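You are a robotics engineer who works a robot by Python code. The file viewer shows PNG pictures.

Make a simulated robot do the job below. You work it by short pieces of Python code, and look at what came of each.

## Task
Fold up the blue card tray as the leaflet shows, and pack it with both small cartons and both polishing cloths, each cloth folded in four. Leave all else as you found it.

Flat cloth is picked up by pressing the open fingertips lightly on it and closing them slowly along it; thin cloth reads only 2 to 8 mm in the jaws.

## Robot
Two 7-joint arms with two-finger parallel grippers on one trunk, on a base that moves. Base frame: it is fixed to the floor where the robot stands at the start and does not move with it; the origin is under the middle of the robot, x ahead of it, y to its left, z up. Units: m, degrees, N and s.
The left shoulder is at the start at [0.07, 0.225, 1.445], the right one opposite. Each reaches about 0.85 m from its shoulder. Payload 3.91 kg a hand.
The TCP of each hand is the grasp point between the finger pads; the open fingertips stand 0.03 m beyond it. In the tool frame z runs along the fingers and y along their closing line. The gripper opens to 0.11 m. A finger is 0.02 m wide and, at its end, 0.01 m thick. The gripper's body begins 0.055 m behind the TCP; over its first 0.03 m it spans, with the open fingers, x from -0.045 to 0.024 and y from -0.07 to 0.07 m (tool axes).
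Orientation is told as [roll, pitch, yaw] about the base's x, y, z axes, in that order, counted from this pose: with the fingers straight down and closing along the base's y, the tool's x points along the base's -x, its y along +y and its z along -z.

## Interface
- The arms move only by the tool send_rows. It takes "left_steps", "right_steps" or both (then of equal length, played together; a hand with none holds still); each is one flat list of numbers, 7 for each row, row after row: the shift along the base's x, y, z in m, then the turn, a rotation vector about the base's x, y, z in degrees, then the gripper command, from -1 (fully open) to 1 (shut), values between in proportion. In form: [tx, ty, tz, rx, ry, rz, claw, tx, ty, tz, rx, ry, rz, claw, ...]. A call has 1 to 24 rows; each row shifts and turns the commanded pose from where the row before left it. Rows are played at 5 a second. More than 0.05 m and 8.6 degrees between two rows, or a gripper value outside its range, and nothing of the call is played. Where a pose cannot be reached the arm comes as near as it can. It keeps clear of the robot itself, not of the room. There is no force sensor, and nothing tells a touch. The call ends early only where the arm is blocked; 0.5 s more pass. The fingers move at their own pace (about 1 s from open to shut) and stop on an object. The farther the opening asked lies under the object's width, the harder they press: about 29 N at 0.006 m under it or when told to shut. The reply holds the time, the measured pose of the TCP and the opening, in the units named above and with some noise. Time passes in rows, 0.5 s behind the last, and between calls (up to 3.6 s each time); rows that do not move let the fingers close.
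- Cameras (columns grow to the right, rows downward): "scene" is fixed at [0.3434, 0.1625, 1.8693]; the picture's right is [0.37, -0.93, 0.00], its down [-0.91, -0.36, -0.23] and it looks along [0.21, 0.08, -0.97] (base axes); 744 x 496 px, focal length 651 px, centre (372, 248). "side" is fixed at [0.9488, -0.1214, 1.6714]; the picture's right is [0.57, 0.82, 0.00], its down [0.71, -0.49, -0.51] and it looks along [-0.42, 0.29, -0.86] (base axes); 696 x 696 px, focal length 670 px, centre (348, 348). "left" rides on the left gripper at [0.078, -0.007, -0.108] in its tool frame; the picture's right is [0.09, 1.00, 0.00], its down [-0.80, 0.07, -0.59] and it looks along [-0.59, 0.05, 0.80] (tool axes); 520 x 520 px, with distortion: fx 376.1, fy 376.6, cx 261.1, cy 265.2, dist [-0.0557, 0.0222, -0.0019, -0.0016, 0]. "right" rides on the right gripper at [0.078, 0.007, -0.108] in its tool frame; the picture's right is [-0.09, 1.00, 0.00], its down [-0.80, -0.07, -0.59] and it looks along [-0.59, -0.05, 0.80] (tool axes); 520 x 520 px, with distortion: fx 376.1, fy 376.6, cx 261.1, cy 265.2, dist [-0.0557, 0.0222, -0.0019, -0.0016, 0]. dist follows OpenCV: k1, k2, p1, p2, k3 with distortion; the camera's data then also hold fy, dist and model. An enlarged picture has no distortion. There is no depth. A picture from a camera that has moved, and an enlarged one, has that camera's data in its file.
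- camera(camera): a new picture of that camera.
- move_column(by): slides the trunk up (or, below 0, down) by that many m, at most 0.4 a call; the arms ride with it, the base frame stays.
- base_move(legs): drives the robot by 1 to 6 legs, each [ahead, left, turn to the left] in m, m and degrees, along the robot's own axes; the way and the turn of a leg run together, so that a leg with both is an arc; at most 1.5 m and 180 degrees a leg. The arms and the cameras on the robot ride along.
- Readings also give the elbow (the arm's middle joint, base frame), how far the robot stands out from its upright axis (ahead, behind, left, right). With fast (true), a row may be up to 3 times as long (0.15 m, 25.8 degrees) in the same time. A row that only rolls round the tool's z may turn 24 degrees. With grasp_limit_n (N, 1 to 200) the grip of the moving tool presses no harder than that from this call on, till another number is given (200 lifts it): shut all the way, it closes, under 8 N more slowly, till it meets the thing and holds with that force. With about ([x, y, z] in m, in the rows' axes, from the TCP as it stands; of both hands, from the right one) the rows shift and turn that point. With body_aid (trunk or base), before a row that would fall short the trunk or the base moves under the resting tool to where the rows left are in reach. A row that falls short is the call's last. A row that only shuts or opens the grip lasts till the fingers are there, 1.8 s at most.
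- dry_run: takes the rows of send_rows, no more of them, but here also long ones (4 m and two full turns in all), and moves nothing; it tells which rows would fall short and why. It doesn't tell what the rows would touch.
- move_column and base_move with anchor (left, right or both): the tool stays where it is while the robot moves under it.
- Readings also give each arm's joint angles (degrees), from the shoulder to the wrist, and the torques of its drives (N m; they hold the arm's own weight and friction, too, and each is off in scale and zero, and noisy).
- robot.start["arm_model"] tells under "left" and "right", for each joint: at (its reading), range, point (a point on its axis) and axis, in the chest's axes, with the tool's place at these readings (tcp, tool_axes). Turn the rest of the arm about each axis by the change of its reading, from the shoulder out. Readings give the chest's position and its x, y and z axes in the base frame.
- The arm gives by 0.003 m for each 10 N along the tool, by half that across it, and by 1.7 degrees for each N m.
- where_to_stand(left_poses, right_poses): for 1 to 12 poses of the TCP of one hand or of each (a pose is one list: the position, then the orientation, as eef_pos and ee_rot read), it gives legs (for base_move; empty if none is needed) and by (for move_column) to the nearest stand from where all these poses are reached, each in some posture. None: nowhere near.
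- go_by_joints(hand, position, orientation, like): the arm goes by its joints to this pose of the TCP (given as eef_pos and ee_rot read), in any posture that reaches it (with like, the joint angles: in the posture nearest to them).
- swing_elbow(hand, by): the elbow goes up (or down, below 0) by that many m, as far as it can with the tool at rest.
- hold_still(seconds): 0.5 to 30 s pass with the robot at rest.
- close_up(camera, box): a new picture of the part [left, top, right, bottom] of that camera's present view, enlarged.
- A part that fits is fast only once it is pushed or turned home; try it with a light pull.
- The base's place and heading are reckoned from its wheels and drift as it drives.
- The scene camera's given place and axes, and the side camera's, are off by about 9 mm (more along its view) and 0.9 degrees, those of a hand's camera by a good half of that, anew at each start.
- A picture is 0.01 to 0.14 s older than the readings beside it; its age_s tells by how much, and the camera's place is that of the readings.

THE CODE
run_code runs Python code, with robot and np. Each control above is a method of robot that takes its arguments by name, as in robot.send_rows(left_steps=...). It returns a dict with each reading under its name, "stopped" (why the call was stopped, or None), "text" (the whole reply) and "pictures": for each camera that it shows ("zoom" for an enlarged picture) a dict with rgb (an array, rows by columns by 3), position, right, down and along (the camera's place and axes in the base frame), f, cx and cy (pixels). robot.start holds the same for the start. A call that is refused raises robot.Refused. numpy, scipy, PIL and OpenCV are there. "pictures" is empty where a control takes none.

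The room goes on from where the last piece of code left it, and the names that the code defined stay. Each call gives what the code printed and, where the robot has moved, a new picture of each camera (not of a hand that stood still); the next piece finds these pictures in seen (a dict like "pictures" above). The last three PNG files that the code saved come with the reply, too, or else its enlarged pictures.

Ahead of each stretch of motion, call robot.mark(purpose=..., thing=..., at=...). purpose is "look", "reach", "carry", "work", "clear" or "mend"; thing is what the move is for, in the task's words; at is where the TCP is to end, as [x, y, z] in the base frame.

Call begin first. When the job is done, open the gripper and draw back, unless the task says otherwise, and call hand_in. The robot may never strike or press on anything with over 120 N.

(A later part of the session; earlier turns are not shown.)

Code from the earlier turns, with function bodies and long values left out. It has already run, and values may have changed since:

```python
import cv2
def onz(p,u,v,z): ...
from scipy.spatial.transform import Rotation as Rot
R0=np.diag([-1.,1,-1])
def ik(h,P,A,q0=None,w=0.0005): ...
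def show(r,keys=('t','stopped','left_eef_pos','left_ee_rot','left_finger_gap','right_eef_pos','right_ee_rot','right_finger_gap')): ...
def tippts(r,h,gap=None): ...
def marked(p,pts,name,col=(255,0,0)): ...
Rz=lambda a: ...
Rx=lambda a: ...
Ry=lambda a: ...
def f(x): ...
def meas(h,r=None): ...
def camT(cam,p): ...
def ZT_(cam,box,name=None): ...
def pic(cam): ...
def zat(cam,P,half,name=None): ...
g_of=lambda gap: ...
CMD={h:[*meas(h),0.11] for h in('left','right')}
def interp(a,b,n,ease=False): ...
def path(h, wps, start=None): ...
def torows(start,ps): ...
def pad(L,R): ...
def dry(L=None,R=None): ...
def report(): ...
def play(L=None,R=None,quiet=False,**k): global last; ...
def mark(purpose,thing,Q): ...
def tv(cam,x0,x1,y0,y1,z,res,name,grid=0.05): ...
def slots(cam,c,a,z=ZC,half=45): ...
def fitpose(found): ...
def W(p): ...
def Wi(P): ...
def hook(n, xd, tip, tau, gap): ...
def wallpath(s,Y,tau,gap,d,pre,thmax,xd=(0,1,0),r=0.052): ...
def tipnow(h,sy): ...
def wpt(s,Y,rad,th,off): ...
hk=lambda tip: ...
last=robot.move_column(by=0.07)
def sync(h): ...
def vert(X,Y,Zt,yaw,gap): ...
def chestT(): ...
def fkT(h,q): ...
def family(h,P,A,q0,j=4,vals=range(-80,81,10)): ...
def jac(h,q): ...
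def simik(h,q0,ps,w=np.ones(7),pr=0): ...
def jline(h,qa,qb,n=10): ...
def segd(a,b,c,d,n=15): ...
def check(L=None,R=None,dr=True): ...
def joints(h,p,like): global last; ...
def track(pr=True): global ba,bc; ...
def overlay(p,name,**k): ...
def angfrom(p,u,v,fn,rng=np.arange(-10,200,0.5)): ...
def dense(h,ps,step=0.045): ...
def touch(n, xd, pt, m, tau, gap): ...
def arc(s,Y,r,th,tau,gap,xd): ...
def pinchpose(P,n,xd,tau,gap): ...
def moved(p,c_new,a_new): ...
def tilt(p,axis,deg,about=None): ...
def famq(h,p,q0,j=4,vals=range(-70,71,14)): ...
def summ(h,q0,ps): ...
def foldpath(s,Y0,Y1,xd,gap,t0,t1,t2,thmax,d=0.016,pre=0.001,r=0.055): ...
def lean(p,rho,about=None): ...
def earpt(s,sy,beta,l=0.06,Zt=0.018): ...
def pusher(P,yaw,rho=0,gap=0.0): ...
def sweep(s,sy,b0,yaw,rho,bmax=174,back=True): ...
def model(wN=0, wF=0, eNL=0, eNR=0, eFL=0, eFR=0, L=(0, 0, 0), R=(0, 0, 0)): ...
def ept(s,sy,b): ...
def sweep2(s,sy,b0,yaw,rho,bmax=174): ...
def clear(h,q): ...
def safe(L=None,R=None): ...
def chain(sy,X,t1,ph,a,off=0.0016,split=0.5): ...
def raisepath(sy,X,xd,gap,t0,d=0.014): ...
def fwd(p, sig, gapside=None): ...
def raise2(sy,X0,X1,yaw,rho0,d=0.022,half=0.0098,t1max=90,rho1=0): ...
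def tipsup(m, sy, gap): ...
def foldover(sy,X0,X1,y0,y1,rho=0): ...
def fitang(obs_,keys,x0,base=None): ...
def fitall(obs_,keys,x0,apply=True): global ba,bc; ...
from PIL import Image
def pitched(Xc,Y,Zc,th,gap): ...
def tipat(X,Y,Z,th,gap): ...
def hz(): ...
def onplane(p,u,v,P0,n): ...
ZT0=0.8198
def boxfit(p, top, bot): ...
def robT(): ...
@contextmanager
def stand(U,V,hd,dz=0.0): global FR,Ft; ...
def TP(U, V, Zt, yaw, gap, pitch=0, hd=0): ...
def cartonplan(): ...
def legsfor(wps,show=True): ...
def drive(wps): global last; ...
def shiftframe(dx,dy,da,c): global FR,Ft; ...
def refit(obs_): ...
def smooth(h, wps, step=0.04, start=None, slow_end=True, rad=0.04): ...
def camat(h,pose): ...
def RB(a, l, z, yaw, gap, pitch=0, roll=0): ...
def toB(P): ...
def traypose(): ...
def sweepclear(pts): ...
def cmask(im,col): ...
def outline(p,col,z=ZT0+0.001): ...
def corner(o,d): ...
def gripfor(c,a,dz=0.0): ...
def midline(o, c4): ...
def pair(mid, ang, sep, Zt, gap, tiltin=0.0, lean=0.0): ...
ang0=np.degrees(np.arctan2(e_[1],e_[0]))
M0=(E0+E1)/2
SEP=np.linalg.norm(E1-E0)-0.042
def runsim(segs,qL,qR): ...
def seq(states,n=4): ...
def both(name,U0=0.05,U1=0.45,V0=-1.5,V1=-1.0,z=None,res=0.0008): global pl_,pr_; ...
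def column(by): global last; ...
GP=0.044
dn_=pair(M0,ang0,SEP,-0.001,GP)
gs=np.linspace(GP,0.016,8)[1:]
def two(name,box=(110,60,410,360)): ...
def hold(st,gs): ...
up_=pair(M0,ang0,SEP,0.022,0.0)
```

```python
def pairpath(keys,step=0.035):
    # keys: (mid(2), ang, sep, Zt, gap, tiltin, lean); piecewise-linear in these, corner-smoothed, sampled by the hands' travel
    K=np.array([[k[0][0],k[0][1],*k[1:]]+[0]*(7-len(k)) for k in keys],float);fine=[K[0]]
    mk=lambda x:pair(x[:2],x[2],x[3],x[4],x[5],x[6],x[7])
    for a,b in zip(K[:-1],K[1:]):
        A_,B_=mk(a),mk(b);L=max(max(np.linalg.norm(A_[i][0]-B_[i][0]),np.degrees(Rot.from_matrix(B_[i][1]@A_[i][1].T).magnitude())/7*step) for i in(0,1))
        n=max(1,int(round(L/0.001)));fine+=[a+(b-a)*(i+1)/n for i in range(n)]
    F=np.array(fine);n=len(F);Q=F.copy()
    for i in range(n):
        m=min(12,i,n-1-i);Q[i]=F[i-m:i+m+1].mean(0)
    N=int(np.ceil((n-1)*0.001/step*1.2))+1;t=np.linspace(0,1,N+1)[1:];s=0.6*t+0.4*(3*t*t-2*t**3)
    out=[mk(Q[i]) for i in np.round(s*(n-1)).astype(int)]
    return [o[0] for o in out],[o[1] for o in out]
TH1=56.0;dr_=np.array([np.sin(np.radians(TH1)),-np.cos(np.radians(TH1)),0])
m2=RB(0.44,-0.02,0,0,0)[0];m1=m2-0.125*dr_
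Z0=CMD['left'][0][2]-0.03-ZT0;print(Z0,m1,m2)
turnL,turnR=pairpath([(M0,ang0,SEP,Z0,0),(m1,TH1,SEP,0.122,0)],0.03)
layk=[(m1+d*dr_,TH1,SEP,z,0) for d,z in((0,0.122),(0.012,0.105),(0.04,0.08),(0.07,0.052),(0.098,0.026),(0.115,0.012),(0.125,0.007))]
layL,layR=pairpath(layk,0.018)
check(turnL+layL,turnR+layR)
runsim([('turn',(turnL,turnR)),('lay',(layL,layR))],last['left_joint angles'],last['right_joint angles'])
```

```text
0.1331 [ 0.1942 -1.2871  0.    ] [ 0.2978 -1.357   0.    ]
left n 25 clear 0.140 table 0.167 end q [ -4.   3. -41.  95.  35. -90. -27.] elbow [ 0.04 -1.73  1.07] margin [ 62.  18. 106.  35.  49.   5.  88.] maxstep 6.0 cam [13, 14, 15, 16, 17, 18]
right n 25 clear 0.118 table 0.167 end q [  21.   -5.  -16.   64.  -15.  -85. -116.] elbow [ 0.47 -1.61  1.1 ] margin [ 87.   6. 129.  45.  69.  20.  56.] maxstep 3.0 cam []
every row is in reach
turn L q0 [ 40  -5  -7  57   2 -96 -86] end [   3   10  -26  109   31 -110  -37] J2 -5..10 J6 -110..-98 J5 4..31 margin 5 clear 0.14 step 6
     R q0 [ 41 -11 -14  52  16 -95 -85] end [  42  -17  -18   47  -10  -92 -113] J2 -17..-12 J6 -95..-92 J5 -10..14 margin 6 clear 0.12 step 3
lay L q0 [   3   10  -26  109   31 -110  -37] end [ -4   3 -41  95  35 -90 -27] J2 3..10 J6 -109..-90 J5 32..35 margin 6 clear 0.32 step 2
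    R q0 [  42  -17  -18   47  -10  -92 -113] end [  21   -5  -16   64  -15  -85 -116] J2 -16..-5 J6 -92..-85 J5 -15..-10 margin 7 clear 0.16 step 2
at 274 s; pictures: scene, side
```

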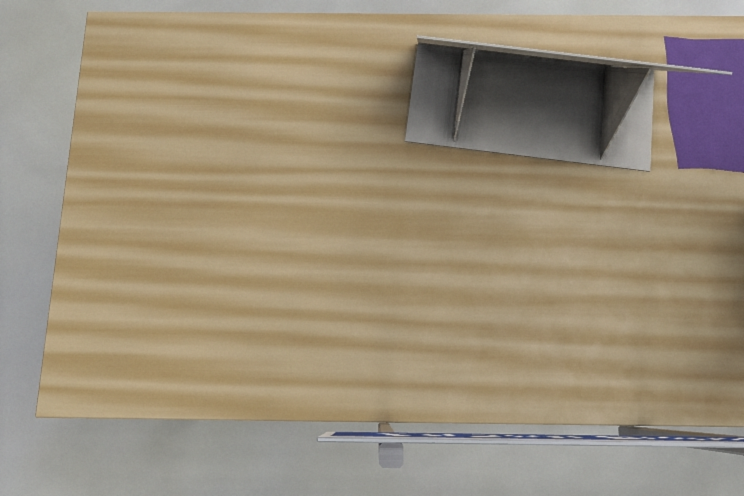

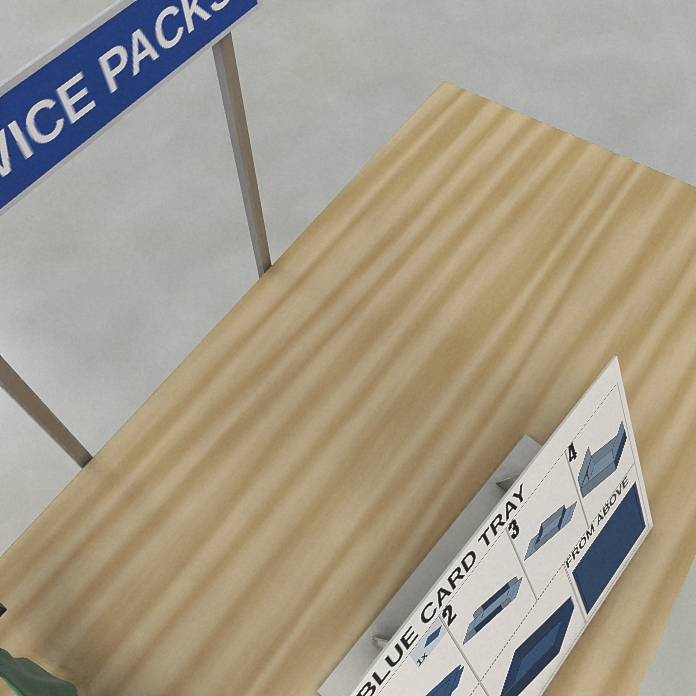

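```python
for ln0,ln1 in((12,15),(18,22)):
    turnL,turnR=pairpath([(M0,ang0,SEP,Z0,0,0,0),(m1,TH1,SEP,0.122,0,0,ln0)],0.03)
    layk=[(m1+d*dr_,TH1,SEP,z,0,0,ln0+(ln1-ln0)*d/0.125) for d,z in((0,0.122),(0.012,0.105),(0.04,0.08),(0.07,0.052),(0.098,0.026),(0.115,0.013),(0.125,0.009))]
    layL,layR=pairpath(layk,0.018)
    check(turnL+layL,turnR+layR)
    runsim([('turn',(turnL,turnR)),('lay',(layL,layR))],last['left_joint angles'],last['right_joint angles'])
```

```text
left n 25 clear 0.142 table 0.155 end q [ 10.  14. -66.  93.  35. -94.  -3.] elbow [-0.01 -1.66  1.08] margin [74. 18. 81. 34. 49.  8. 88.] maxstep 7.0 cam [9, 10, 11, 12, 13, 14, 15, 16, 17, 18]
right n 25 clear 0.120 table 0.161 end q [  12.   -8.   -3.   74.  -20.  -76. -124.] elbow [ 0.45 -1.65  1.08] margin [ 78.   7. 132.  50.  64.  21.  48.] maxstep 3.0 cam []
every row is in reach
turn L q0 [ 40  -5  -7  57   2 -96 -86] end [   9   21  -42  110   32 -107  -23] J2 -5..21 J6 -107..-97 J5 4..32 margin 8 clear 0.14 step 7
     R q0 [ 41 -11 -14  52  16 -95 -85] end [  32  -16  -12   62  -12  -87 -117] J2 -16..-11 J6 -94..-87 J5 -12..14 margin 7 clear 0.12 step 3
lay L q0 [   9   21  -42  110   32 -107  -23] end [ 10  14 -66  93  35 -94  -3] J2 14..21 J6 -106..-94 J5 33..35 margin 9 clear 0.36 step 2
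    R q0 [  32  -16  -12   62  -12  -87 -117] end [  12   -8   -3   74  -20  -76 -124] J2 -16..-8 J6 -87..-76 J5 -20..-12 margin 7 clear 0.16 step 2
left n 25 clear 0.143 table 0.148 end q [ 18.  14. -77.  91.  34. -97.   7.] elbow [-0.01 -1.63  1.09] margin [76. 18. 70. 34. 50.  8. 88.] maxstep 8.0 cam [9, 10, 11, 12, 13, 14, 15, 16, 17, 18, 19, 20, 21]
right n 25 clear 0.121 table 0.153 end q [   9.  -11.    5.   77.  -24.  -72. -128.] elbow [ 0.44 -1.67  1.08] margin [ 75.   6. 131.  51.  60.  21.  44.] maxstep 4.0 cam []
every row is in reach
turn L q0 [ 40  -5  -7  57   2 -96 -86] end [  14   25  -51  110   33 -107  -15] J2 -5..25 J6 -107..-97 J5 4..33 margin 8 clear 0.14 step 8
     R q0 [ 41 -11 -14  52  16 -95 -85] end [  27  -17   -8   67  -14  -84 -119] J2 -17..-11 J6 -94..-84 J5 -14..14 margin 6 clear 0.12 step 4
lay L q0 [  14   25  -51  110   33 -107  -15] end [ 18  14 -77  91  34 -97   7] J2 14..25 J6 -106..-97 J5 33..34 margin 9 clear 0.38 step 3
    R q0 [  27  -17   -8   67  -14  -84 -119] end [   9  -11    5   77  -24  -72 -128] J2 -16..-11 J6 -83..-72 J5 -24..-14 margin 7 clear 0.16 step 2
at 274 s; pictures: scene, side
```

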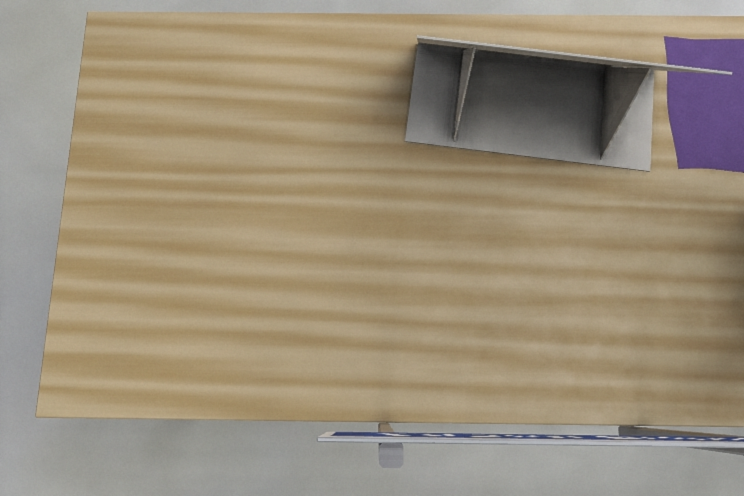

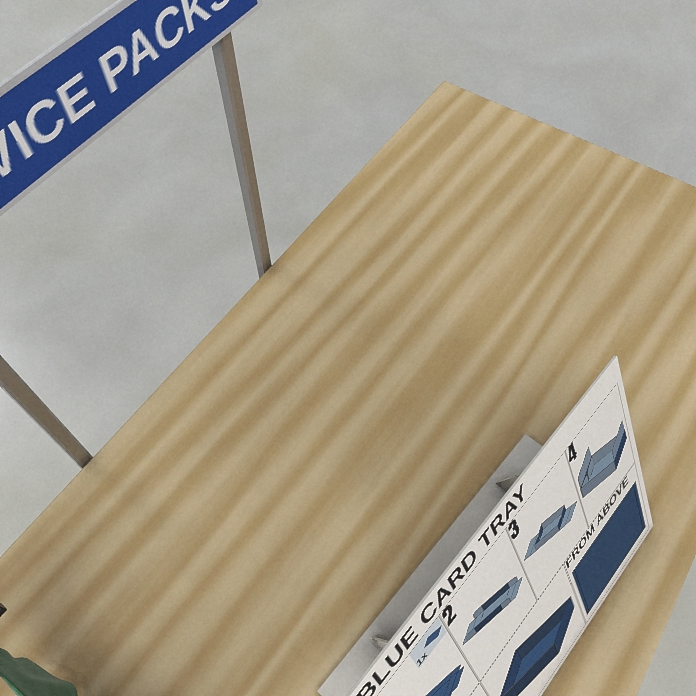

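```python
def handgap(qL,qR):
    # least clearance between the two arms (capsules and gripper boxes)
    def pts(h,q):
        P,A,js=fkT(h,q);out=[]
        for x in(-0.024,0.024):
            for y in np.linspace(-0.062,0.062,5):
                for z in(-0.055,-0.09): out.append((P+A@[x,y,z],0.0))
        for y in(-0.02,0.02):
            for z in(-0.06,-0.10): out.append((P+A@[-0.045,y,z],0.0))
        out+=[(P+A@[0,0,-0.115],0.042),(P+A@[0,0,-0.15],0.035),(js[5],0.062),(P+A@[0.078,0,-0.108],0.028)]
        out+=[(js[3]+(js[5]-js[3])*s,0.05) for s in np.linspace(0,0.85,7)]
        return out
    a,b=pts('left',qL),pts('right',qR)
    return min(np.linalg.norm(p-q)-r-s for p,r in a for q,s in b)
def runsim(segs,qL,qR):
    for nm,(a,b) in segs:
        a,b=pad(a,b);A_=simik('left',qL,a);B_=simik('right',qR,b)
        cam=[sum(q[5]<-98 and abs(q[6])<36 for q in Q) for Q in(A_,B_)]
        print(nm,'gap %.3f'%min(handgap(x,y) for x,y in list(zip(A_,B_))[::-2]),'cam',cam);print('  L',summ('left',qL,a));print('  R',summ('right',qR,b));qL=A_[-1];qR=B_[-1]
    return qL,qR
for TH1,m2b in((49.0,(0.45,-0.02)),):
    dr_=np.array([np.sin(np.radians(TH1)),-np.cos(np.radians(TH1)),0])
    m2=RB(*m2b,0,0,0)[0];m1=m2-0.125*dr_
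    turn=pairpath([(M0,ang0,SEP,Z0,0),(m1,TH1,SEP,0.122,0)],0.03)
    layk=[(m1+d*dr_,TH1,SEP,z,0) for d,z in((0,0.122),(0.012,0.105),(0.04,0.08),(0.07,0.052),(0.098,0.026),(0.115,0.012),(0.125,0.007))]
    lay=pairpath(layk,0.018);cs=m2-0.0425*dr_
    re=pairpath([(m2,TH1,SEP,0.007,0.03),(m2+0.02*dr_,TH1,SEP,0.05,0.04),(cs,0,0.19,0.06,0.044,4),(cs,TH1-90,0.11,0.04,0.044,12),(cs,TH1-90,0.085,0.0,0.044,12)],0.03)
    q1,q2=runsim([('turn',turn),('lay',lay),('regrip',re)],last['left_joint angles'],last['right_joint angles'])
    print(m1,m2,cs)
    with stand(*robT(),0.08):
        up=pairpath([(cs,TH1-90,0.085,0.08,0,12),(cs,TH1-90,0.085,0.125,0,12),(RB(0.48,0,0,0,0)[0],0,0.085,0.19,0,12)],0.03)
        q1,q2=runsim([('up',up)],q1,q2)
    with stand(0.50,-1.80,90,0.08):
        dn=pairpath([((0.50,-1.32),0,0.085,0.19,0,12),((0.485,-1.325),0,0.085,0.12,0,12),((0.485,-1.43),0,0.085,0.02,0,12)],0.03)
        runsim([('tray',dn)],q1,q2)
```

```text
turn gap 0.076 cam [np.int64(0), np.int64(0)]
  L q0 [ 40  -5  -7  57   2 -96 -86] end [   7    7  -23  103   29 -109  -44] J2 -5..7 J6 -109..-98 J5 4..29 margin 6 clear 0.14 step 6
  R q0 [ 41 -11 -14  52  16 -95 -85] end [  44  -16  -16   45   -7  -91 -111] J2 -16..-12 J6 -94..-91 J5 -7..14 margin 7 clear 0.11 step 3
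lay gap 0.065 cam [np.int64(0), np.int64(0)]
  L q0 [   7    7  -23  103   29 -109  -44] end [ -3   2 -37  94  33 -90 -35] J2 2..6 J6 -108..-90 J5 29..33 margin 7 clear 0.29 step 2
  R q0 [  44  -16  -16   45   -7  -91 -111] end [  21   -5  -15   64  -12  -85 -113] J2 -15..-5 J6 -91..-85 J5 -12..-8 margin 8 clear 0.14 step 2
regrip gap 0.034 cam [np.int64(0), np.int64(0)]
  L q0 [ -3   2 -37  94  33 -90 -35] end [  20  -12   -4   61  -11  -88 -110] J2 -13..6 J6 -97..-88 J5 -11..35 margin 10 clear 0.26 step 7
  R q0 [  21   -5  -15   64  -12  -85 -113] end [ -1 -13 -20  84  27 -76 -58] J2 -13..-4 J6 -96..-76 J5 -13..29 margin 10 clear 0.19 step 4
[ 0.2037 -1.265   0.    ] [ 0.2981 -1.347   0.    ] [ 0.266  -1.3192  0.    ]
up gap 0.034 cam [np.int64(0), np.int64(0)]
  L q0 [  20  -12   -4   61  -11  -88 -110] end [   8  -13  -12   93    7 -100  -81] J2 -14..-13 J6 -100..-91 J5 -11..7 margin 9 clear 0.25 step 4
  R q0 [ -1 -13 -20  84  27 -76 -58] end [   9  -12  -13   92    9 -101  -86] J2 -12..-9 J6 -101..-78 J5 9..30 margin 11 clear 0.25 step 5
tray gap 0.034 cam [np.int64(0), np.int64(0)]
  L q0 [   8  -13  -12   93    7 -100  -81] end [-11 -11  -9  86   3 -75 -87] J2 -13..-11 J6 -99..-75 J5 3..6 margin 10 clear 0.23 step 3
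  R q0 [   9  -12  -13   92    9 -101  -86] end [-10 -12 -14  84   8 -74 -87] J2 -13..-12 J6 -98..-74 J5 8..10 margin 10 clear 0.25 step 4
at 274 s; pictures: none, as the robot has not moved
```

```python
safe(turn[0]+lay[0],turn[1]+lay[1])
mark('work','green cloth: lay it down folded in half',lay[1][-1][0])
play(*turn)
two('a.png',(60,0,460,400))
play(*lay)
both('b.png',0.05,0.45,-1.55,-1.1)
```

```text
left n 24 clear 0.140 table 0.167 end q [ -3.   2. -37.  94.  33. -90. -35.] elbow [ 0.04 -1.72  1.07] margin [ 63.  18. 110.  41.  51.   6.  88.] maxstep 6.0 cam []
right n 24 clear 0.114 table 0.167 end q [  21.   -5.  -15.   64.  -12.  -85. -113.] elbow [ 0.47 -1.61  1.1 ] margin [ 87.   7. 130.  43.  70.  21.  59.] maxstep 3.0 cam []
t 278.2
left pos [ 0.1344 -1.3443  0.9712] err mm [-0.5 -0.1 -0.6] rot err [-0.4 -0.  -0.1] gap 0.002 q [8.4, 8.2, -25.7, 102.7, 33.9, -110.1, -47.3] tq [9.79, -0.7, 2.01, 7.01, 0.0, -0.07, 0.04] elbow [ 0.01  -1.663  1.076]
right pos [ 0.2719 -1.1855  0.9716] err mm [-0.7  0.4 -0.2] rot err [-0.4  0.   0. ] gap 0.002 q [54.2, -13.1, -15.1, 30.7, -50.2, -83.6, -71.2] tq [19.82, -4.09, 1.43, 6.75, -0.02, -0.16, 0.05] elbow [ 0.425 -1.487  1.213]
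t 282.3
left pos [ 0.2298 -1.426   0.8565] err mm [ 0.5  0.2 -0.3] rot err [ 0.1  0.1 -0.1] gap 0.0021 q [-2.6, 2.3, -38.5, 93.5, 36.9, -89.9, -38.0] tq [6.85, -3.61, 0.37, 6.97, 0.1, -0.03, 0.03] elbow [ 0.042 -1.723  1.067]
right pos [ 0.3668 -1.2677  0.8573] err mm [-0.1  0.2  0.5] rot err [-0.4  0.   0. ] gap 0.002 q [31.7, 1.9, -20.4, 53.0, -59.9, -75.9, -64.7] tq [15.39, -2.66, 1.95, 6.26, -0.06, -0.13, 0.07] elbow [ 0.499 -1.563  1.123]
at 282 s; pictures: scene, right, left, side, a.png, b.png
```

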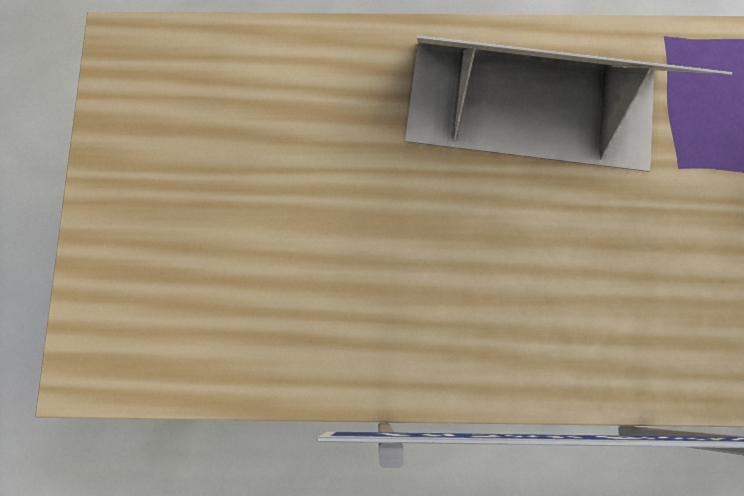

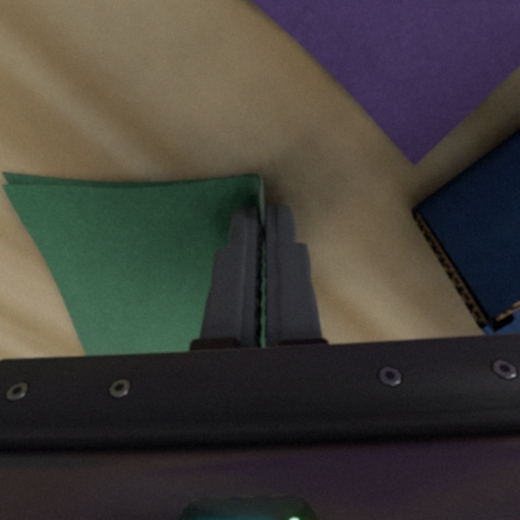

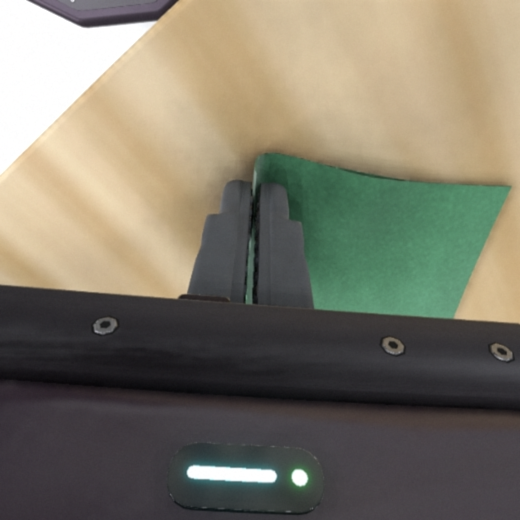

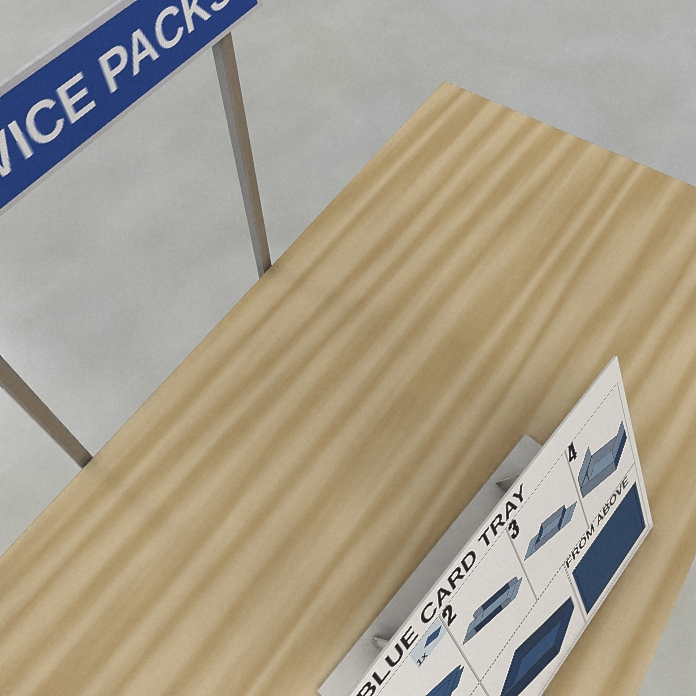

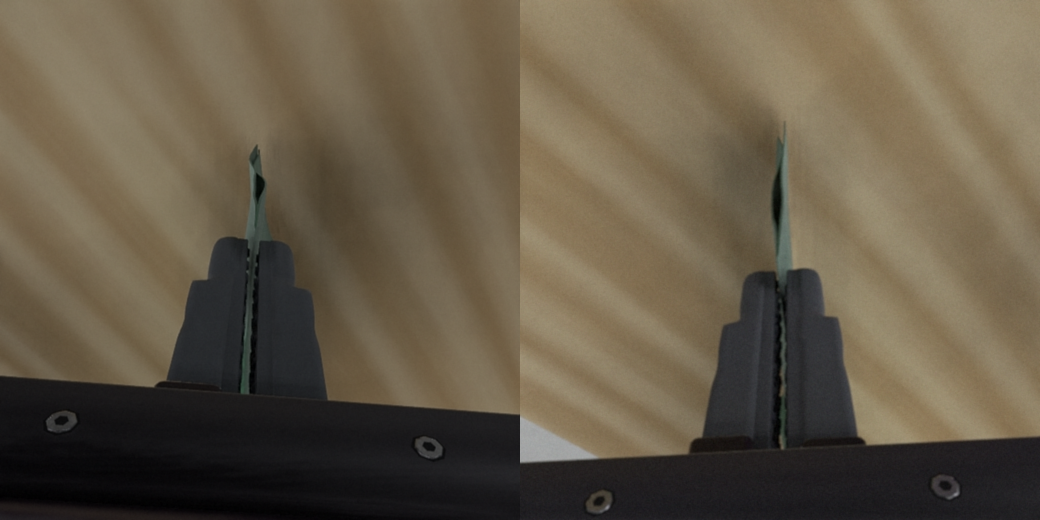

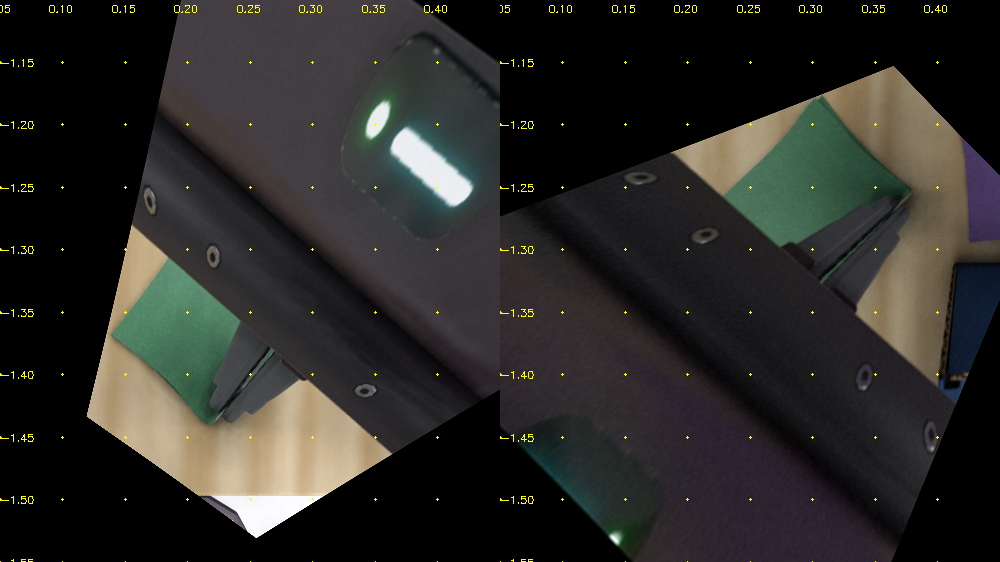

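```python
ks=[(0.002,0.007,0.014),(0.008,0.007,0.028),(0.016,0.008,0.04),(0.024,0.012,0.044),(0.03,0.022,0.044),(0.03,0.04,0.044)]
st=[pair(m2+d*dr_,TH1,SEP,z,g) for d,z,g in ks]
mark('clear','green cloth',st[-1][1][0])
play([s[0] for s in st],[s[1] for s in st])
both('b.png',0.05,0.45,-1.55,-1.1);two('a.png',(60,0,460,400))
```

```text
t 284.5
left pos [ 0.2517 -1.4452  0.8899] err mm [-0.2  0.7  0.1] rot err [-0.1  0.1 -0.1] gap 0.0438 q [1.0, 6.1, -48.3, 98.8, 44.2, -96.7, -35.2] tq [7.53, -4.29, 1.12, 7.12, -0.1, -0.08, 0.05] elbow [ 0.025 -1.706  1.068]
right pos [ 0.3893 -1.2877  0.8896] err mm [-0.2 -0.1 -0.2] rot err [-0.1  0.2  0. ] gap 0.0442 q [24.6, -1.7, -5.8, 65.2, -71.3, -88.9, -63.2] tq [14.15, -2.42, 0.7, 6.49, -0.13, -0.05, 0.1] elbow [ 0.485 -1.594  1.104]
at 285 s; pictures: scene, right, left, side, b.png, a.png
```

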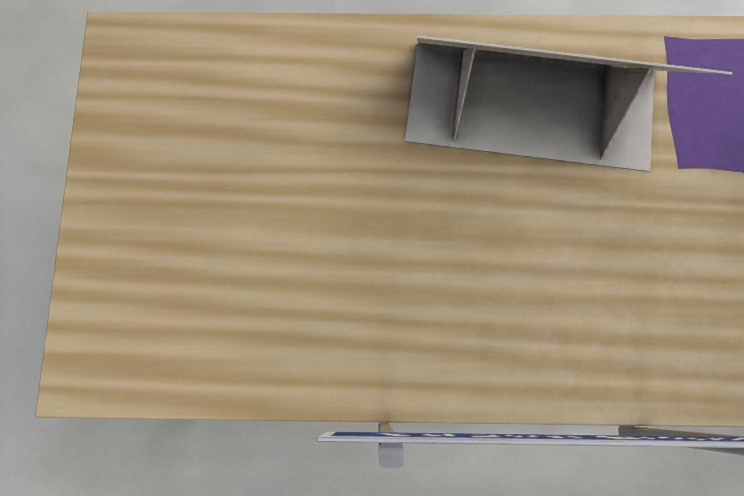

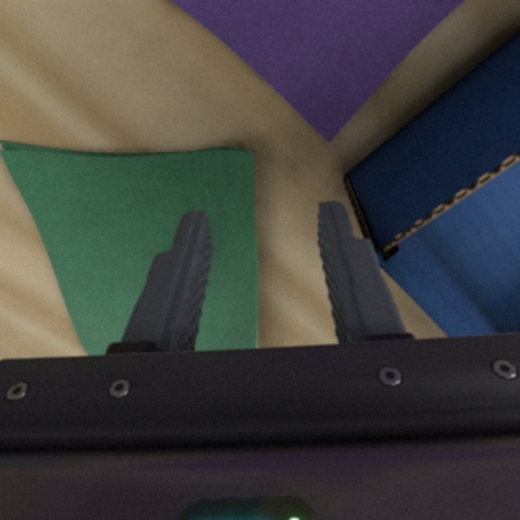

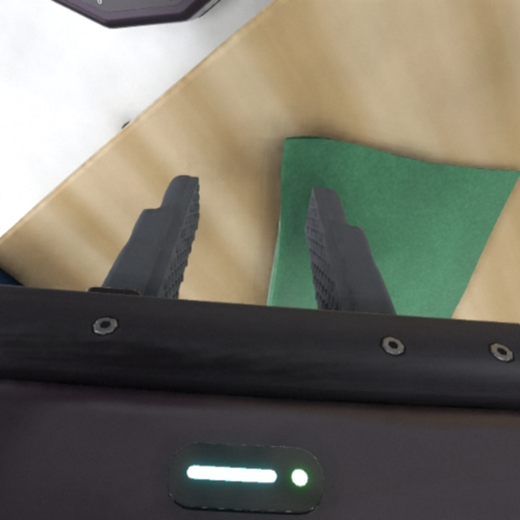

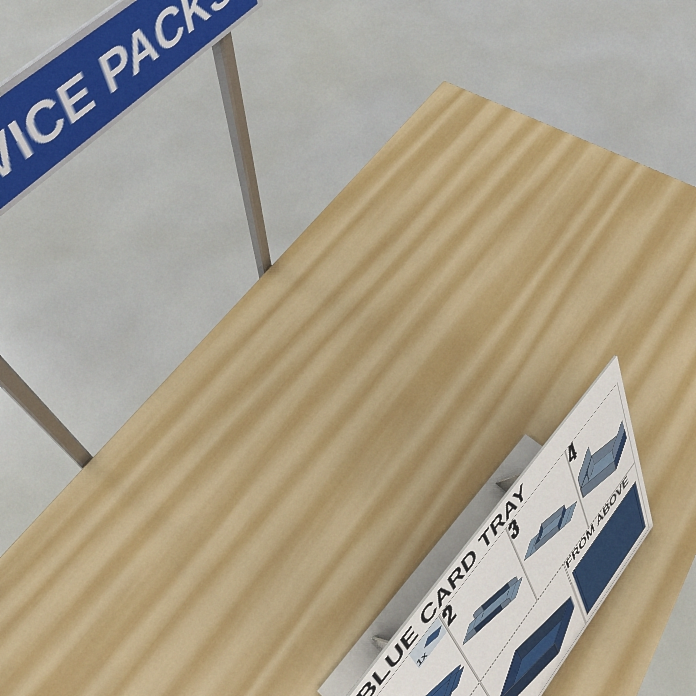

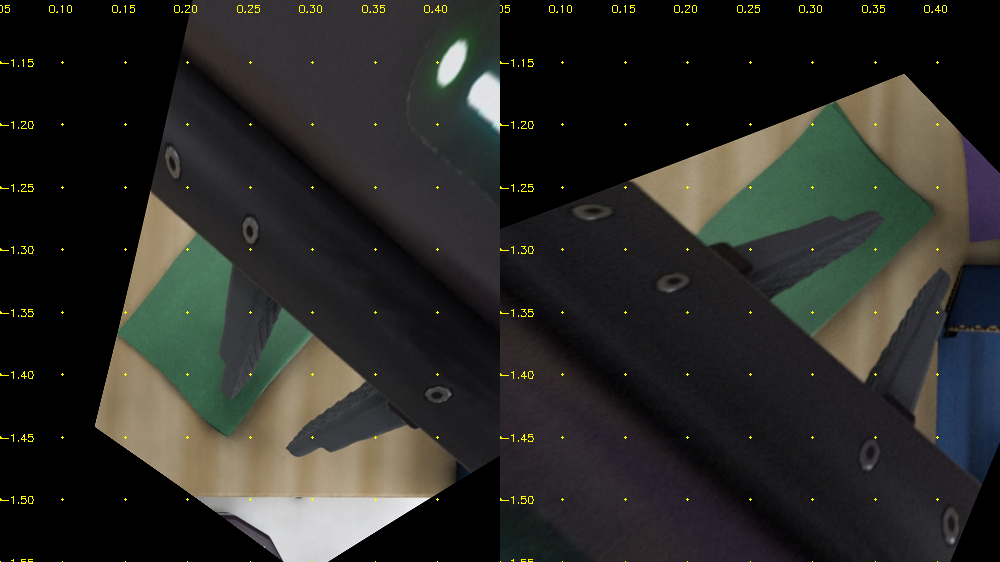

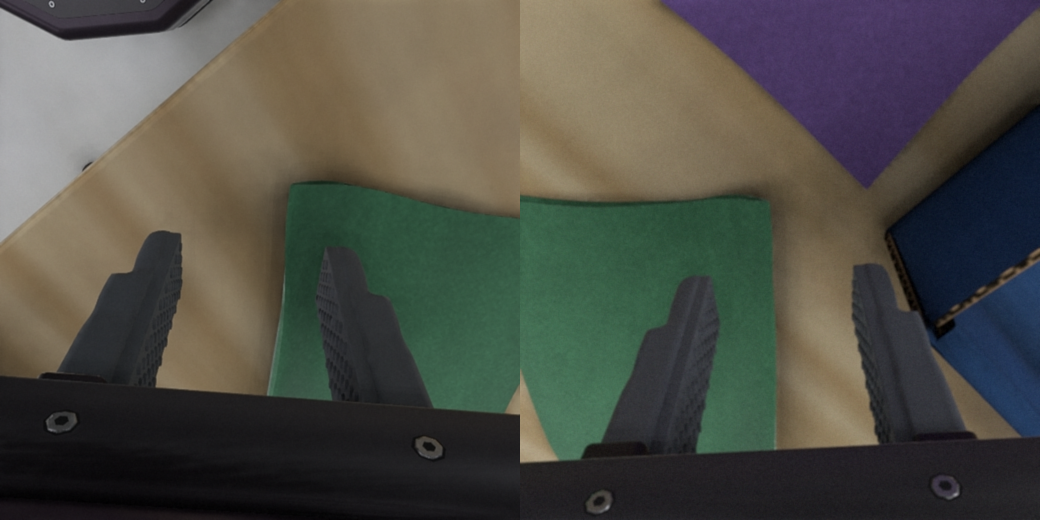

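```python
def stripfit(col,ang):
    # outline points from both hand cameras (cloth edge against the table only), fitted by a rectangle near the given long-axis angle
    pts=[]
    for h in('left','right'):
        p=pic(h);m=cmask(p['rgb'],col);hsv=cv2.cvtColor(p['rgb'],cv2.COLOR_RGB2HSV).astype(int)
        wood=((hsv[...,0]>8)&(hsv[...,0]<32)&(hsv[...,1]>35)&(hsv[...,2]>60)).astype(np.uint8)
        edge=(m>0)&(cv2.erode(m,np.ones((3,3)))==0)&(cv2.dilate(wood,np.ones((9,9)))>0)
        vv,uu=np.nonzero(edge);pts+=[onz(p,u+.5,v+.5,ZT0+0.002) for u,v in zip(uu,vv)]
    return np.array(pts)
def rectof(pts,a0):
    best=None
    for a in np.arange(a0-8,a0+8,0.25):
        q=pts@Rz(a);lo,hi=np.percentile(q[:,:2],1,0),np.percentile(q[:,:2],99,0)
        if best is None or np.prod(hi-lo)<best[0]: best=(np.prod(hi-lo),a,lo,hi)
    _,a,lo,hi=best;q=pts@Rz(a);c=(lo+hi)/2;hw=(hi-lo)/2;ed=[]
    for k in(0,1):
        for s in(-1,1):
            sel=(s*(q[:,k]-c[k])>hw[k]-0.015)&(np.abs(q[:,1-k]-c[1-k])<hw[1-k]-0.012);ed.append(q[sel,k].mean() if sel.sum()>5 else np.nan)
    c=Rz(a)@np.array([(ed[0]+ed[1])/2,(ed[2]+ed[3])/2,0]);return c,a,ed[1]-ed[0],ed[3]-ed[2]
SP=stripfit('green',48);cs,sa,sl,sw=rectof(SP,48);print(cs,sa,sl,sw)
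def plan2(S2,TI,dz=0.08):
    A2=sa-90;now=(m2+0.03*dr_,TH1,SEP,0.04,0.044)
    re=pairpath([now,(m2-0.01*dr_,TH1-8,SEP,0.06,0.044),(cs,0,0.19,0.06,0.044,2),(cs,A2,S2+0.03,0.04,0.044,TI),(cs,A2,S2,0.012,0.044,TI)],0.03)
    q1,q2=runsim([('regrip',re)],last['left_joint angles'],last['right_joint angles'])
    with stand(*robT(),dz):
        up=pairpath([(cs,A2,S2,dz,0,TI),(cs,A2,S2,0.125,0,TI),(RB(0.48,0,0,0,0)[0],0,S2,0.19,0,TI)],0.03)
        q1,q2=runsim([('up',up)],q1,q2)
    with stand(0.50,-1.80,90,dz):
        dn=pairpath([((0.50,-1.32),0,S2,0.19,0,TI),((0.485,-1.325),0,S2,0.12,0,TI),((0.485,-1.43),0,S2,0.02,0,TI)],0.03)
        runsim([('tray',dn)],q1,q2)
    return re
for S2,TI in((0.095,7),(0.09,9)):
    re=plan2(S2,TI);dry(*re)
```

```text
[ 0.27   -1.3154  0.    ] 47.0 0.24712681342746512 0.119880323084391
regrip gap 0.023 cam [np.int64(0), np.int64(0)]
  L q0 [  1   6 -48  99  44 -97 -35] end [  20  -11  -11   63   -4  -88 -113] J2 -11..6 J6 -99..-88 J5 -4..43 margin 12 clear 0.27 step 6
  R q0 [ 25  -2  -6  65 -71 -89 -63] end [  6  -2 -21  83 -29 -83   2] J2 -9..-2 J6 -97..-83 J5 -69..-29 margin 14 clear 0.18 step 5
up gap 0.023 cam [np.int64(0), np.int64(3)]
  L q0 [  20  -11  -11   63   -4  -88 -113] end [  11   -8  -20   91   16 -102  -83] J2 -11..-8 J6 -102..-89 J5 -4..16 margin 12 clear 0.26 step 4
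  R q0 [  6  -2 -21  83 -29 -83   2] end [  14  -19    3   86  -53 -105  -38] J2 -19..-2 J6 -105..-83 J5 -53..-29 margin 4 clear 0.25 step 5
tray gap 0.025 cam [np.int64(0), np.int64(1)]
  L q0 [  11   -8  -20   91   16 -102  -83] end [-10  -8 -16  85  14 -76 -88] J2 -9..-8 J6 -100..-76 J5 14..15 margin 14 clear 0.23 step 3
  R q0 [  14  -19    3   86  -53 -105  -38] end [  1   6 -27  80 -40 -71 -24] J2 -17..6 J6 -102..-71 J5 -52..-40 margin 6 clear 0.25 step 5
left hand would fall short: row 15 (row 15: the arm would meet the robot's body; short by 0.004 m and 3.0 degrees; another posture of the arm reaches the last pose; with body_aid the robot looks for a place from which the rows are in reach)
regrip gap 0.029 cam [np.int64(0), np.int64(0)]
  L q0 [  1   6 -48  99  44 -97 -35] end [  21  -12   -9   62   -4  -89 -114] J2 -12..6 J6 -99..-89 J5 -5..43 margin 11 clear 0.26 step 6
  R q0 [ 25  -2  -6  65 -71 -89 -63] end [  6  -2 -21  84 -29 -81   1] J2 -9..-2 J6 -97..-81 J5 -69..-29 margin 14 clear 0.18 step 5
up gap 0.029 cam [np.int64(0), np.int64(3)]
  L q0 [  21  -12   -9   62   -4  -89 -114] end [  10   -9  -18   92   16 -101  -85] J2 -12..-9 J6 -101..-89 J5 -4..16 margin 11 clear 0.26 step 4
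  R q0 [  6  -2 -21  84 -29 -81   1] end [  14  -20    5   86  -53 -105  -39] J2 -20..-2 J6 -105..-81 J5 -53..-29 margin 3 clear 0.25 step 5
tray gap 0.029 cam [np.int64(0), np.int64(0)]
  L q0 [  10   -9  -18   92   16 -101  -85] end [-10 -10 -13  86  12 -75 -91] J2 -10..-10 J6 -99..-75 J5 12..15 margin 13 clear 0.23 step 3
  R q0 [  14  -20    5   86  -53 -105  -39] end [  0   5 -25  80 -40 -70 -26] J2 -18..5 J6 -101..-70 J5 -53..-40 margin 5 clear 0.25 step 5
left hand would fall short: row 15, 16, 17, 18, 19, 20 (row 15: the arm would meet the robot's body; short by 0.009 m and 6.0 degrees; another posture of the arm reaches the last pose; with body_aid the robot looks for a place from which the rows are in reach)
at 285 s; pictures: scene, side
```

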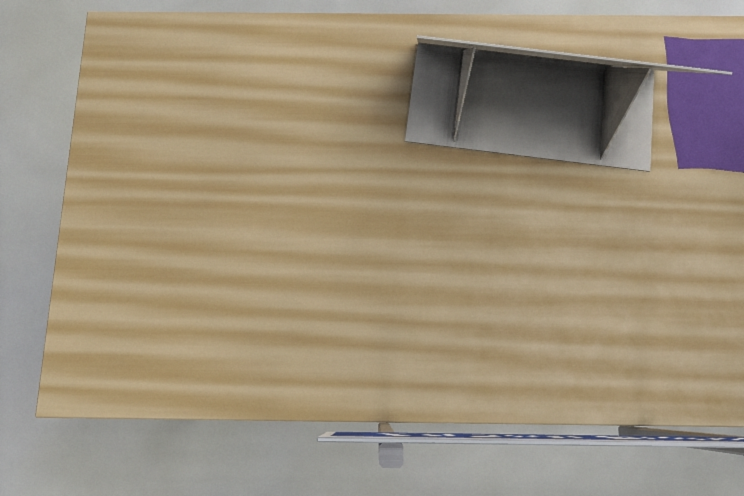

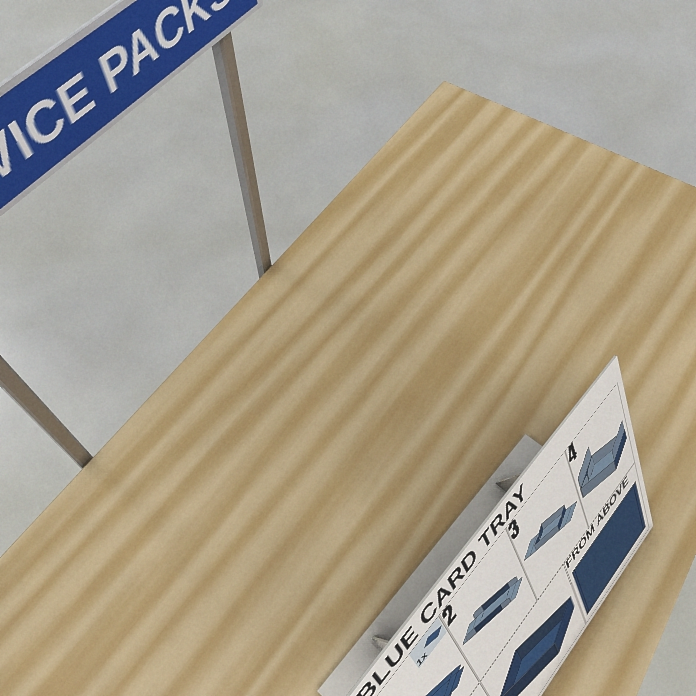

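```python
def pair(mid,ang,sep,Zt,gap,tl=0.0,tr=0.0,lean=0.0):
    e=np.array([np.cos(np.radians(ang)),np.sin(np.radians(ang)),0]);out=[]
    for s,t in((-1,tl),(1,tr)):
        R_=Rz(ang)@Rx(lean)@Ry(s*t)@Rz(0 if s<0 else 180)@R0
        out.append([np.array([mid[0],mid[1],ZT0+Zt])+s*e*sep/2-0.03*R_[:,2],R_,gap])
    return out
def pairpath(keys,step=0.035):
    K=np.array([[k[0][0],k[0][1],*k[1:]]+[0]*(8-len(k)) for k in keys],float);fine=[K[0]]
    mk=lambda x:pair(x[:2],*x[2:])
    for a,b in zip(K[:-1],K[1:]):
        A_,B_=mk(a),mk(b);L=max(max(np.linalg.norm(A_[i][0]-B_[i][0]),np.degrees(Rot.from_matrix(B_[i][1]@A_[i][1].T).magnitude())/7*step) for i in(0,1))
        n=max(1,int(round(L/0.001)));fine+=[a+(b-a)*(i+1)/n for i in range(n)]
    F=np.array(fine);n=len(F);Q=F.copy()
    for i in range(n):
        m=min(12,i,n-1-i);Q[i]=F[i-m:i+m+1].mean(0)
    N=int(np.ceil((n-1)*0.001/step*1.2))+1;t=np.linspace(0,1,N+1)[1:];s=0.6*t+0.4*(3*t*t-2*t**3)
    out=[mk(Q[i]) for i in np.round(s*(n-1)).astype(int)]
    return [o[0] for o in out],[o[1] for o in out]
def plan3(S2,tl,tr,tl2,tr2,A3,ln,dz=0.075,q0=None):
    A2=sa-90;now=(m2+0.03*dr_,TH1,SEP,0.04,0.044)
    re=pairpath([now,(m2-0.01*dr_,TH1-8,SEP,0.06,0.044),(cs,0,0.20,0.055,0.044,0,2),(cs,A2,S2+0.04,0.035,0.044,tl,tr),(cs,A2,S2,0.012,0.044,tl,tr)],0.03)
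    q1,q2=runsim([('regrip',re)],*(q0 or (last['left_joint angles'],last['right_joint angles'])))
    hd=robT()[2]
    with stand(*robT(),dz):
        up=pairpath([(cs,A2,S2,dz,0,tl,tr),(cs,A2,S2,0.125,0,tl,tr,ln/3),(RB(0.49,0,0,0,0)[0],hd-90+A3,S2,0.19,0,tl2,tr2,ln)],0.03)
        q1,q2=runsim([('up',up)],q1,q2)
        n3=np.array([-np.sin(np.radians(hd-90+A3)),np.cos(np.radians(hd-90+A3)),0]);c=RB(0.49,0,0,0,0)[0]
        dn=pairpath([(c,hd-90+A3,S2,0.19,0,tl2,tr2,ln),(c,hd-90+A3,S2,0.115,0,tl2,tr2,ln),(c-0.1*n3,hd-90+A3,S2,0.02,0,tl2,tr2,ln)],0.03)
        runsim([('tray',dn)],q1,q2)
    sh=lambda ps:[[p[0]-[0,0,dz],p[1],p[2]] for p in ps]
    dry(re[0]+sh(up[0])+sh(dn[0]),re[1]+sh(up[1])+sh(dn[1]))
    return re
for args in((0.095,0,13,6.5,6.5,0,18),(0.095,0,13,3,10,-20,15)):
    print('=====',args);plan3(*args)
```

```text
===== (0.095, 0, 13, 6.5, 6.5, 0, 18)
regrip gap 0.021 cam [np.int64(0), np.int64(0)]
  L q0 [  1   6 -48  99  44 -97 -35] end [  19   -7  -20   66   -3  -86 -107] J2 -7..6 J6 -99..-86 J5 -3..43 margin 16 clear 0.27 step 6
  R q0 [ 25  -2  -6  65 -71 -89 -63] end [  2  -1 -20  87 -28 -77  -1] J2 -8..-1 J6 -96..-77 J5 -69..-28 margin 15 clear 0.18 step 4
up gap 0.020 cam [np.int64(0), np.int64(0)]
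  L q0 [  19   -7  -20   66   -3  -86 -107] end [  3  -1 -27 102  17 -86 -82] J2 -7..-1 J6 -89..-86 J5 -3..17 margin 16 clear 0.28 step 5
  R q0 [  2  -1 -20  87 -28 -77  -1] end [  8   0 -17  99 -49 -85 -25] J2 0..4 J6 -85..-76 J5 -49..-25 margin 23 clear 0.27 step 4
tray gap 0.021 cam [np.int64(0), np.int64(0)]
  L q0 [  3  -1 -27 102  17 -86 -82] end [-15  -1 -26  90  15 -57 -82] J2 -4..-1 J6 -83..-57 J5 15..17 margin 19 clear 0.32 step 4
  R q0 [  8   0 -17  99 -49 -85 -25] end [  6  24 -52  90 -14 -57 -21] J2 3..24 J6 -82..-57 J5 -47..-14 margin 26 clear 0.27 step 5
every row is in reach
===== (0.095, 0, 13, 3, 10, -20, 15)
regrip gap 0.021 cam [np.int64(0), np.int64(0)]
  L q0 [  1   6 -48  99  44 -97 -35] end [  19   -7  -20   66   -3  -86 -107] J2 -7..6 J6 -99..-86 J5 -3..43 margin 16 clear 0.27 step 6
  R q0 [ 25  -2  -6  65 -71 -89 -63] end [  2  -1 -20  87 -28 -77  -1] J2 -8..-1 J6 -96..-77 J5 -69..-28 margin 15 clear 0.18 step 4
up gap 0.020 cam [np.int64(0), np.int64(0)]
  L q0 [  19   -7  -20   66   -3  -86 -107] end [  7  -6 -20  96   6 -90 -96] J2 -7..-6 J6 -90..-86 J5 -3..6 margin 16 clear 0.28 step 6
  R q0 [  2  -1 -20  87 -28 -77  -1] end [  5   2 -21 102 -38 -88 -12] J2 1..3 J6 -88..-77 J5 -38..-26 margin 24 clear 0.28 step 4
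tray gap 0.021 cam [np.int64(0), np.int64(0)]
  L q0 [  7  -6 -20  96   6 -90 -96] end [-11  -3 -16  88   2 -63 -99] J2 -6..-3 J6 -87..-63 J5 2..6 margin 17 clear 0.30 step 4
  R q0 [  5   2 -21 102 -38 -88 -12] end [  8  19 -58  87  -9 -62  -2] J2 4..19 J6 -85..-62 J5 -37..-9 margin 27 clear 0.28 step 5
every row is in reach
at 285 s; pictures: scene, side
```

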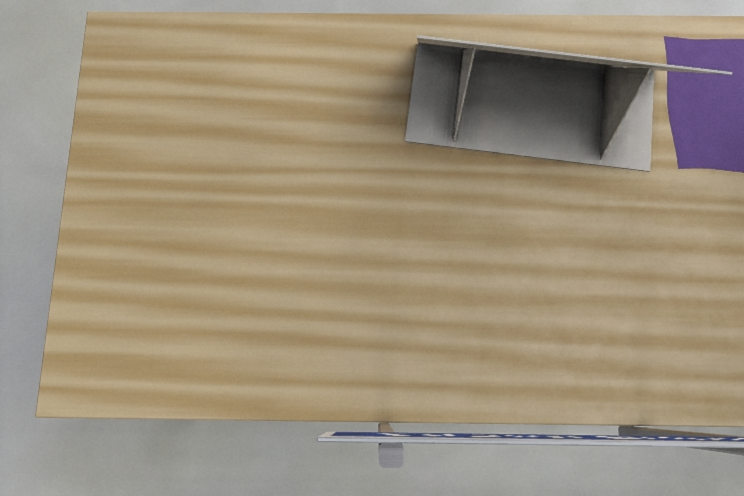

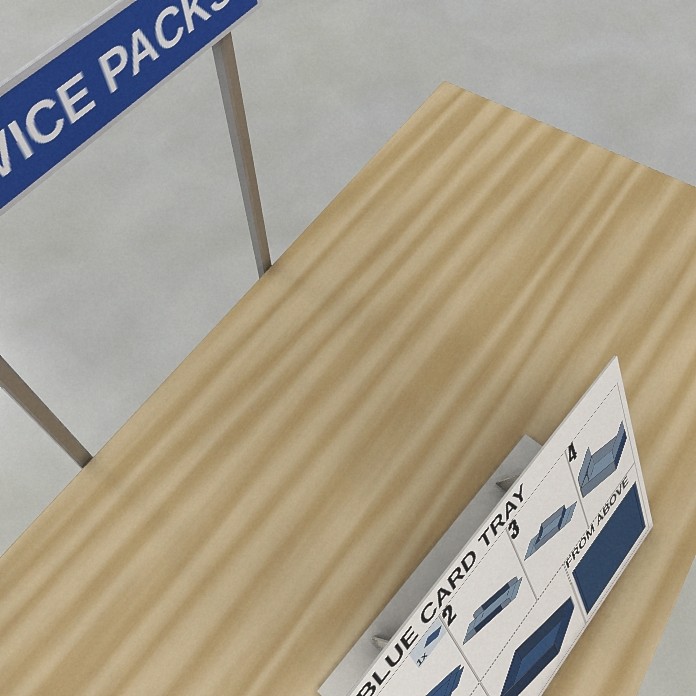

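```python
A2=sa-90;S2=0.095;TL,TR=0,13
e2=np.array([np.cos(np.radians(A2)),np.sin(np.radians(A2)),0]);cp=cs-0.004*e2
now=(m2+0.03*dr_,TH1,SEP,0.04,0.044)
re=pairpath([now,(m2-0.015*dr_,TH1-6,SEP,0.055,0.044),(cs-[0.02,0,0],0,0.195,0.05,0.044,0,2),(cp,A2,S2+0.04,0.035,0.044,TL,TR),(cp,A2,S2,0.016,0.044,TL,TR)],0.03)
print('right finger U max',max((p[0]+0.03*p[1][:,2]+p[1]@[x,y,0])[0] for p in re[1][2:] for x in(-.01,.01) for y in(-.034,.034)).round(3))
runsim([('regrip',re)],last['left_joint angles'],last['right_joint angles'])
safe(*re);mark('reach','green cloth: middle of the doubled strip',pair(cp,A2,S2,0,0.044,TL,TR)[1][0])
play(*re)
both('b.png',0.08,0.48,-1.52,-1.12);two('a.png',(60,0,460,400))
```

```text
right finger U max 0.397
regrip gap 0.021 cam [np.int64(0), np.int64(0)]
  L q0 [  1   6 -48  99  44 -97 -35] end [  19   -7  -20   67   -3  -87 -108] J2 -7..6 J6 -99..-87 J5 -3..43 margin 16 clear 0.27 step 6
  R q0 [ 25  -2  -6  65 -71 -89 -63] end [  3  -2 -20  87 -26 -77  -2] J2 -8..-2 J6 -95..-77 J5 -69..-26 margin 15 clear 0.18 step 5
left n 20 clear 0.271 table 0.176 end q [  19.   -7.  -20.   67.   -3.  -87. -108.] elbow [ 0.09 -1.61  1.09] margin [ 67.  16. 102.  44.  41.  16.  64.] maxstep 6.0 cam []
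right n 20 clear 0.178 table 0.170 end q [  3.  -2. -20.  87. -26. -77.  -2.] elbow [ 0.48 -1.7   1.07] margin [ 65.  15. 127.  51.  15.  20. 109.] maxstep 5.0 cam []
t 289.0
left pos [ 0.2319 -1.2797  0.8658] err mm [-0.4  0.6 -0. ] rot err [-0.1 -0.1  0. ] gap 0.0438 q [19.1, -6.9, -19.8, 67.3, -6.4, -87.4, -104.2] tq [12.59, -4.35, 0.56, 7.92, 0.01, -0.1, -0.01] elbow [ 0.087 -1.611  1.093]
right pos [ 0.3065 -1.3501  0.8653] err mm [-0.2 -0.4  0.3] rot err [-0.1  0.1 -0.1] gap 0.0442 q [1.9, -1.5, -19.3, 88.2, -26.7, -77.6, -2.4] tq [7.74, -3.67, 0.5, 7.6, -0.25, 0.2, 0.09] elbow [ 0.479 -1.708  1.069]
at 289 s; pictures: scene, right, left, side, b.png, a.png
```

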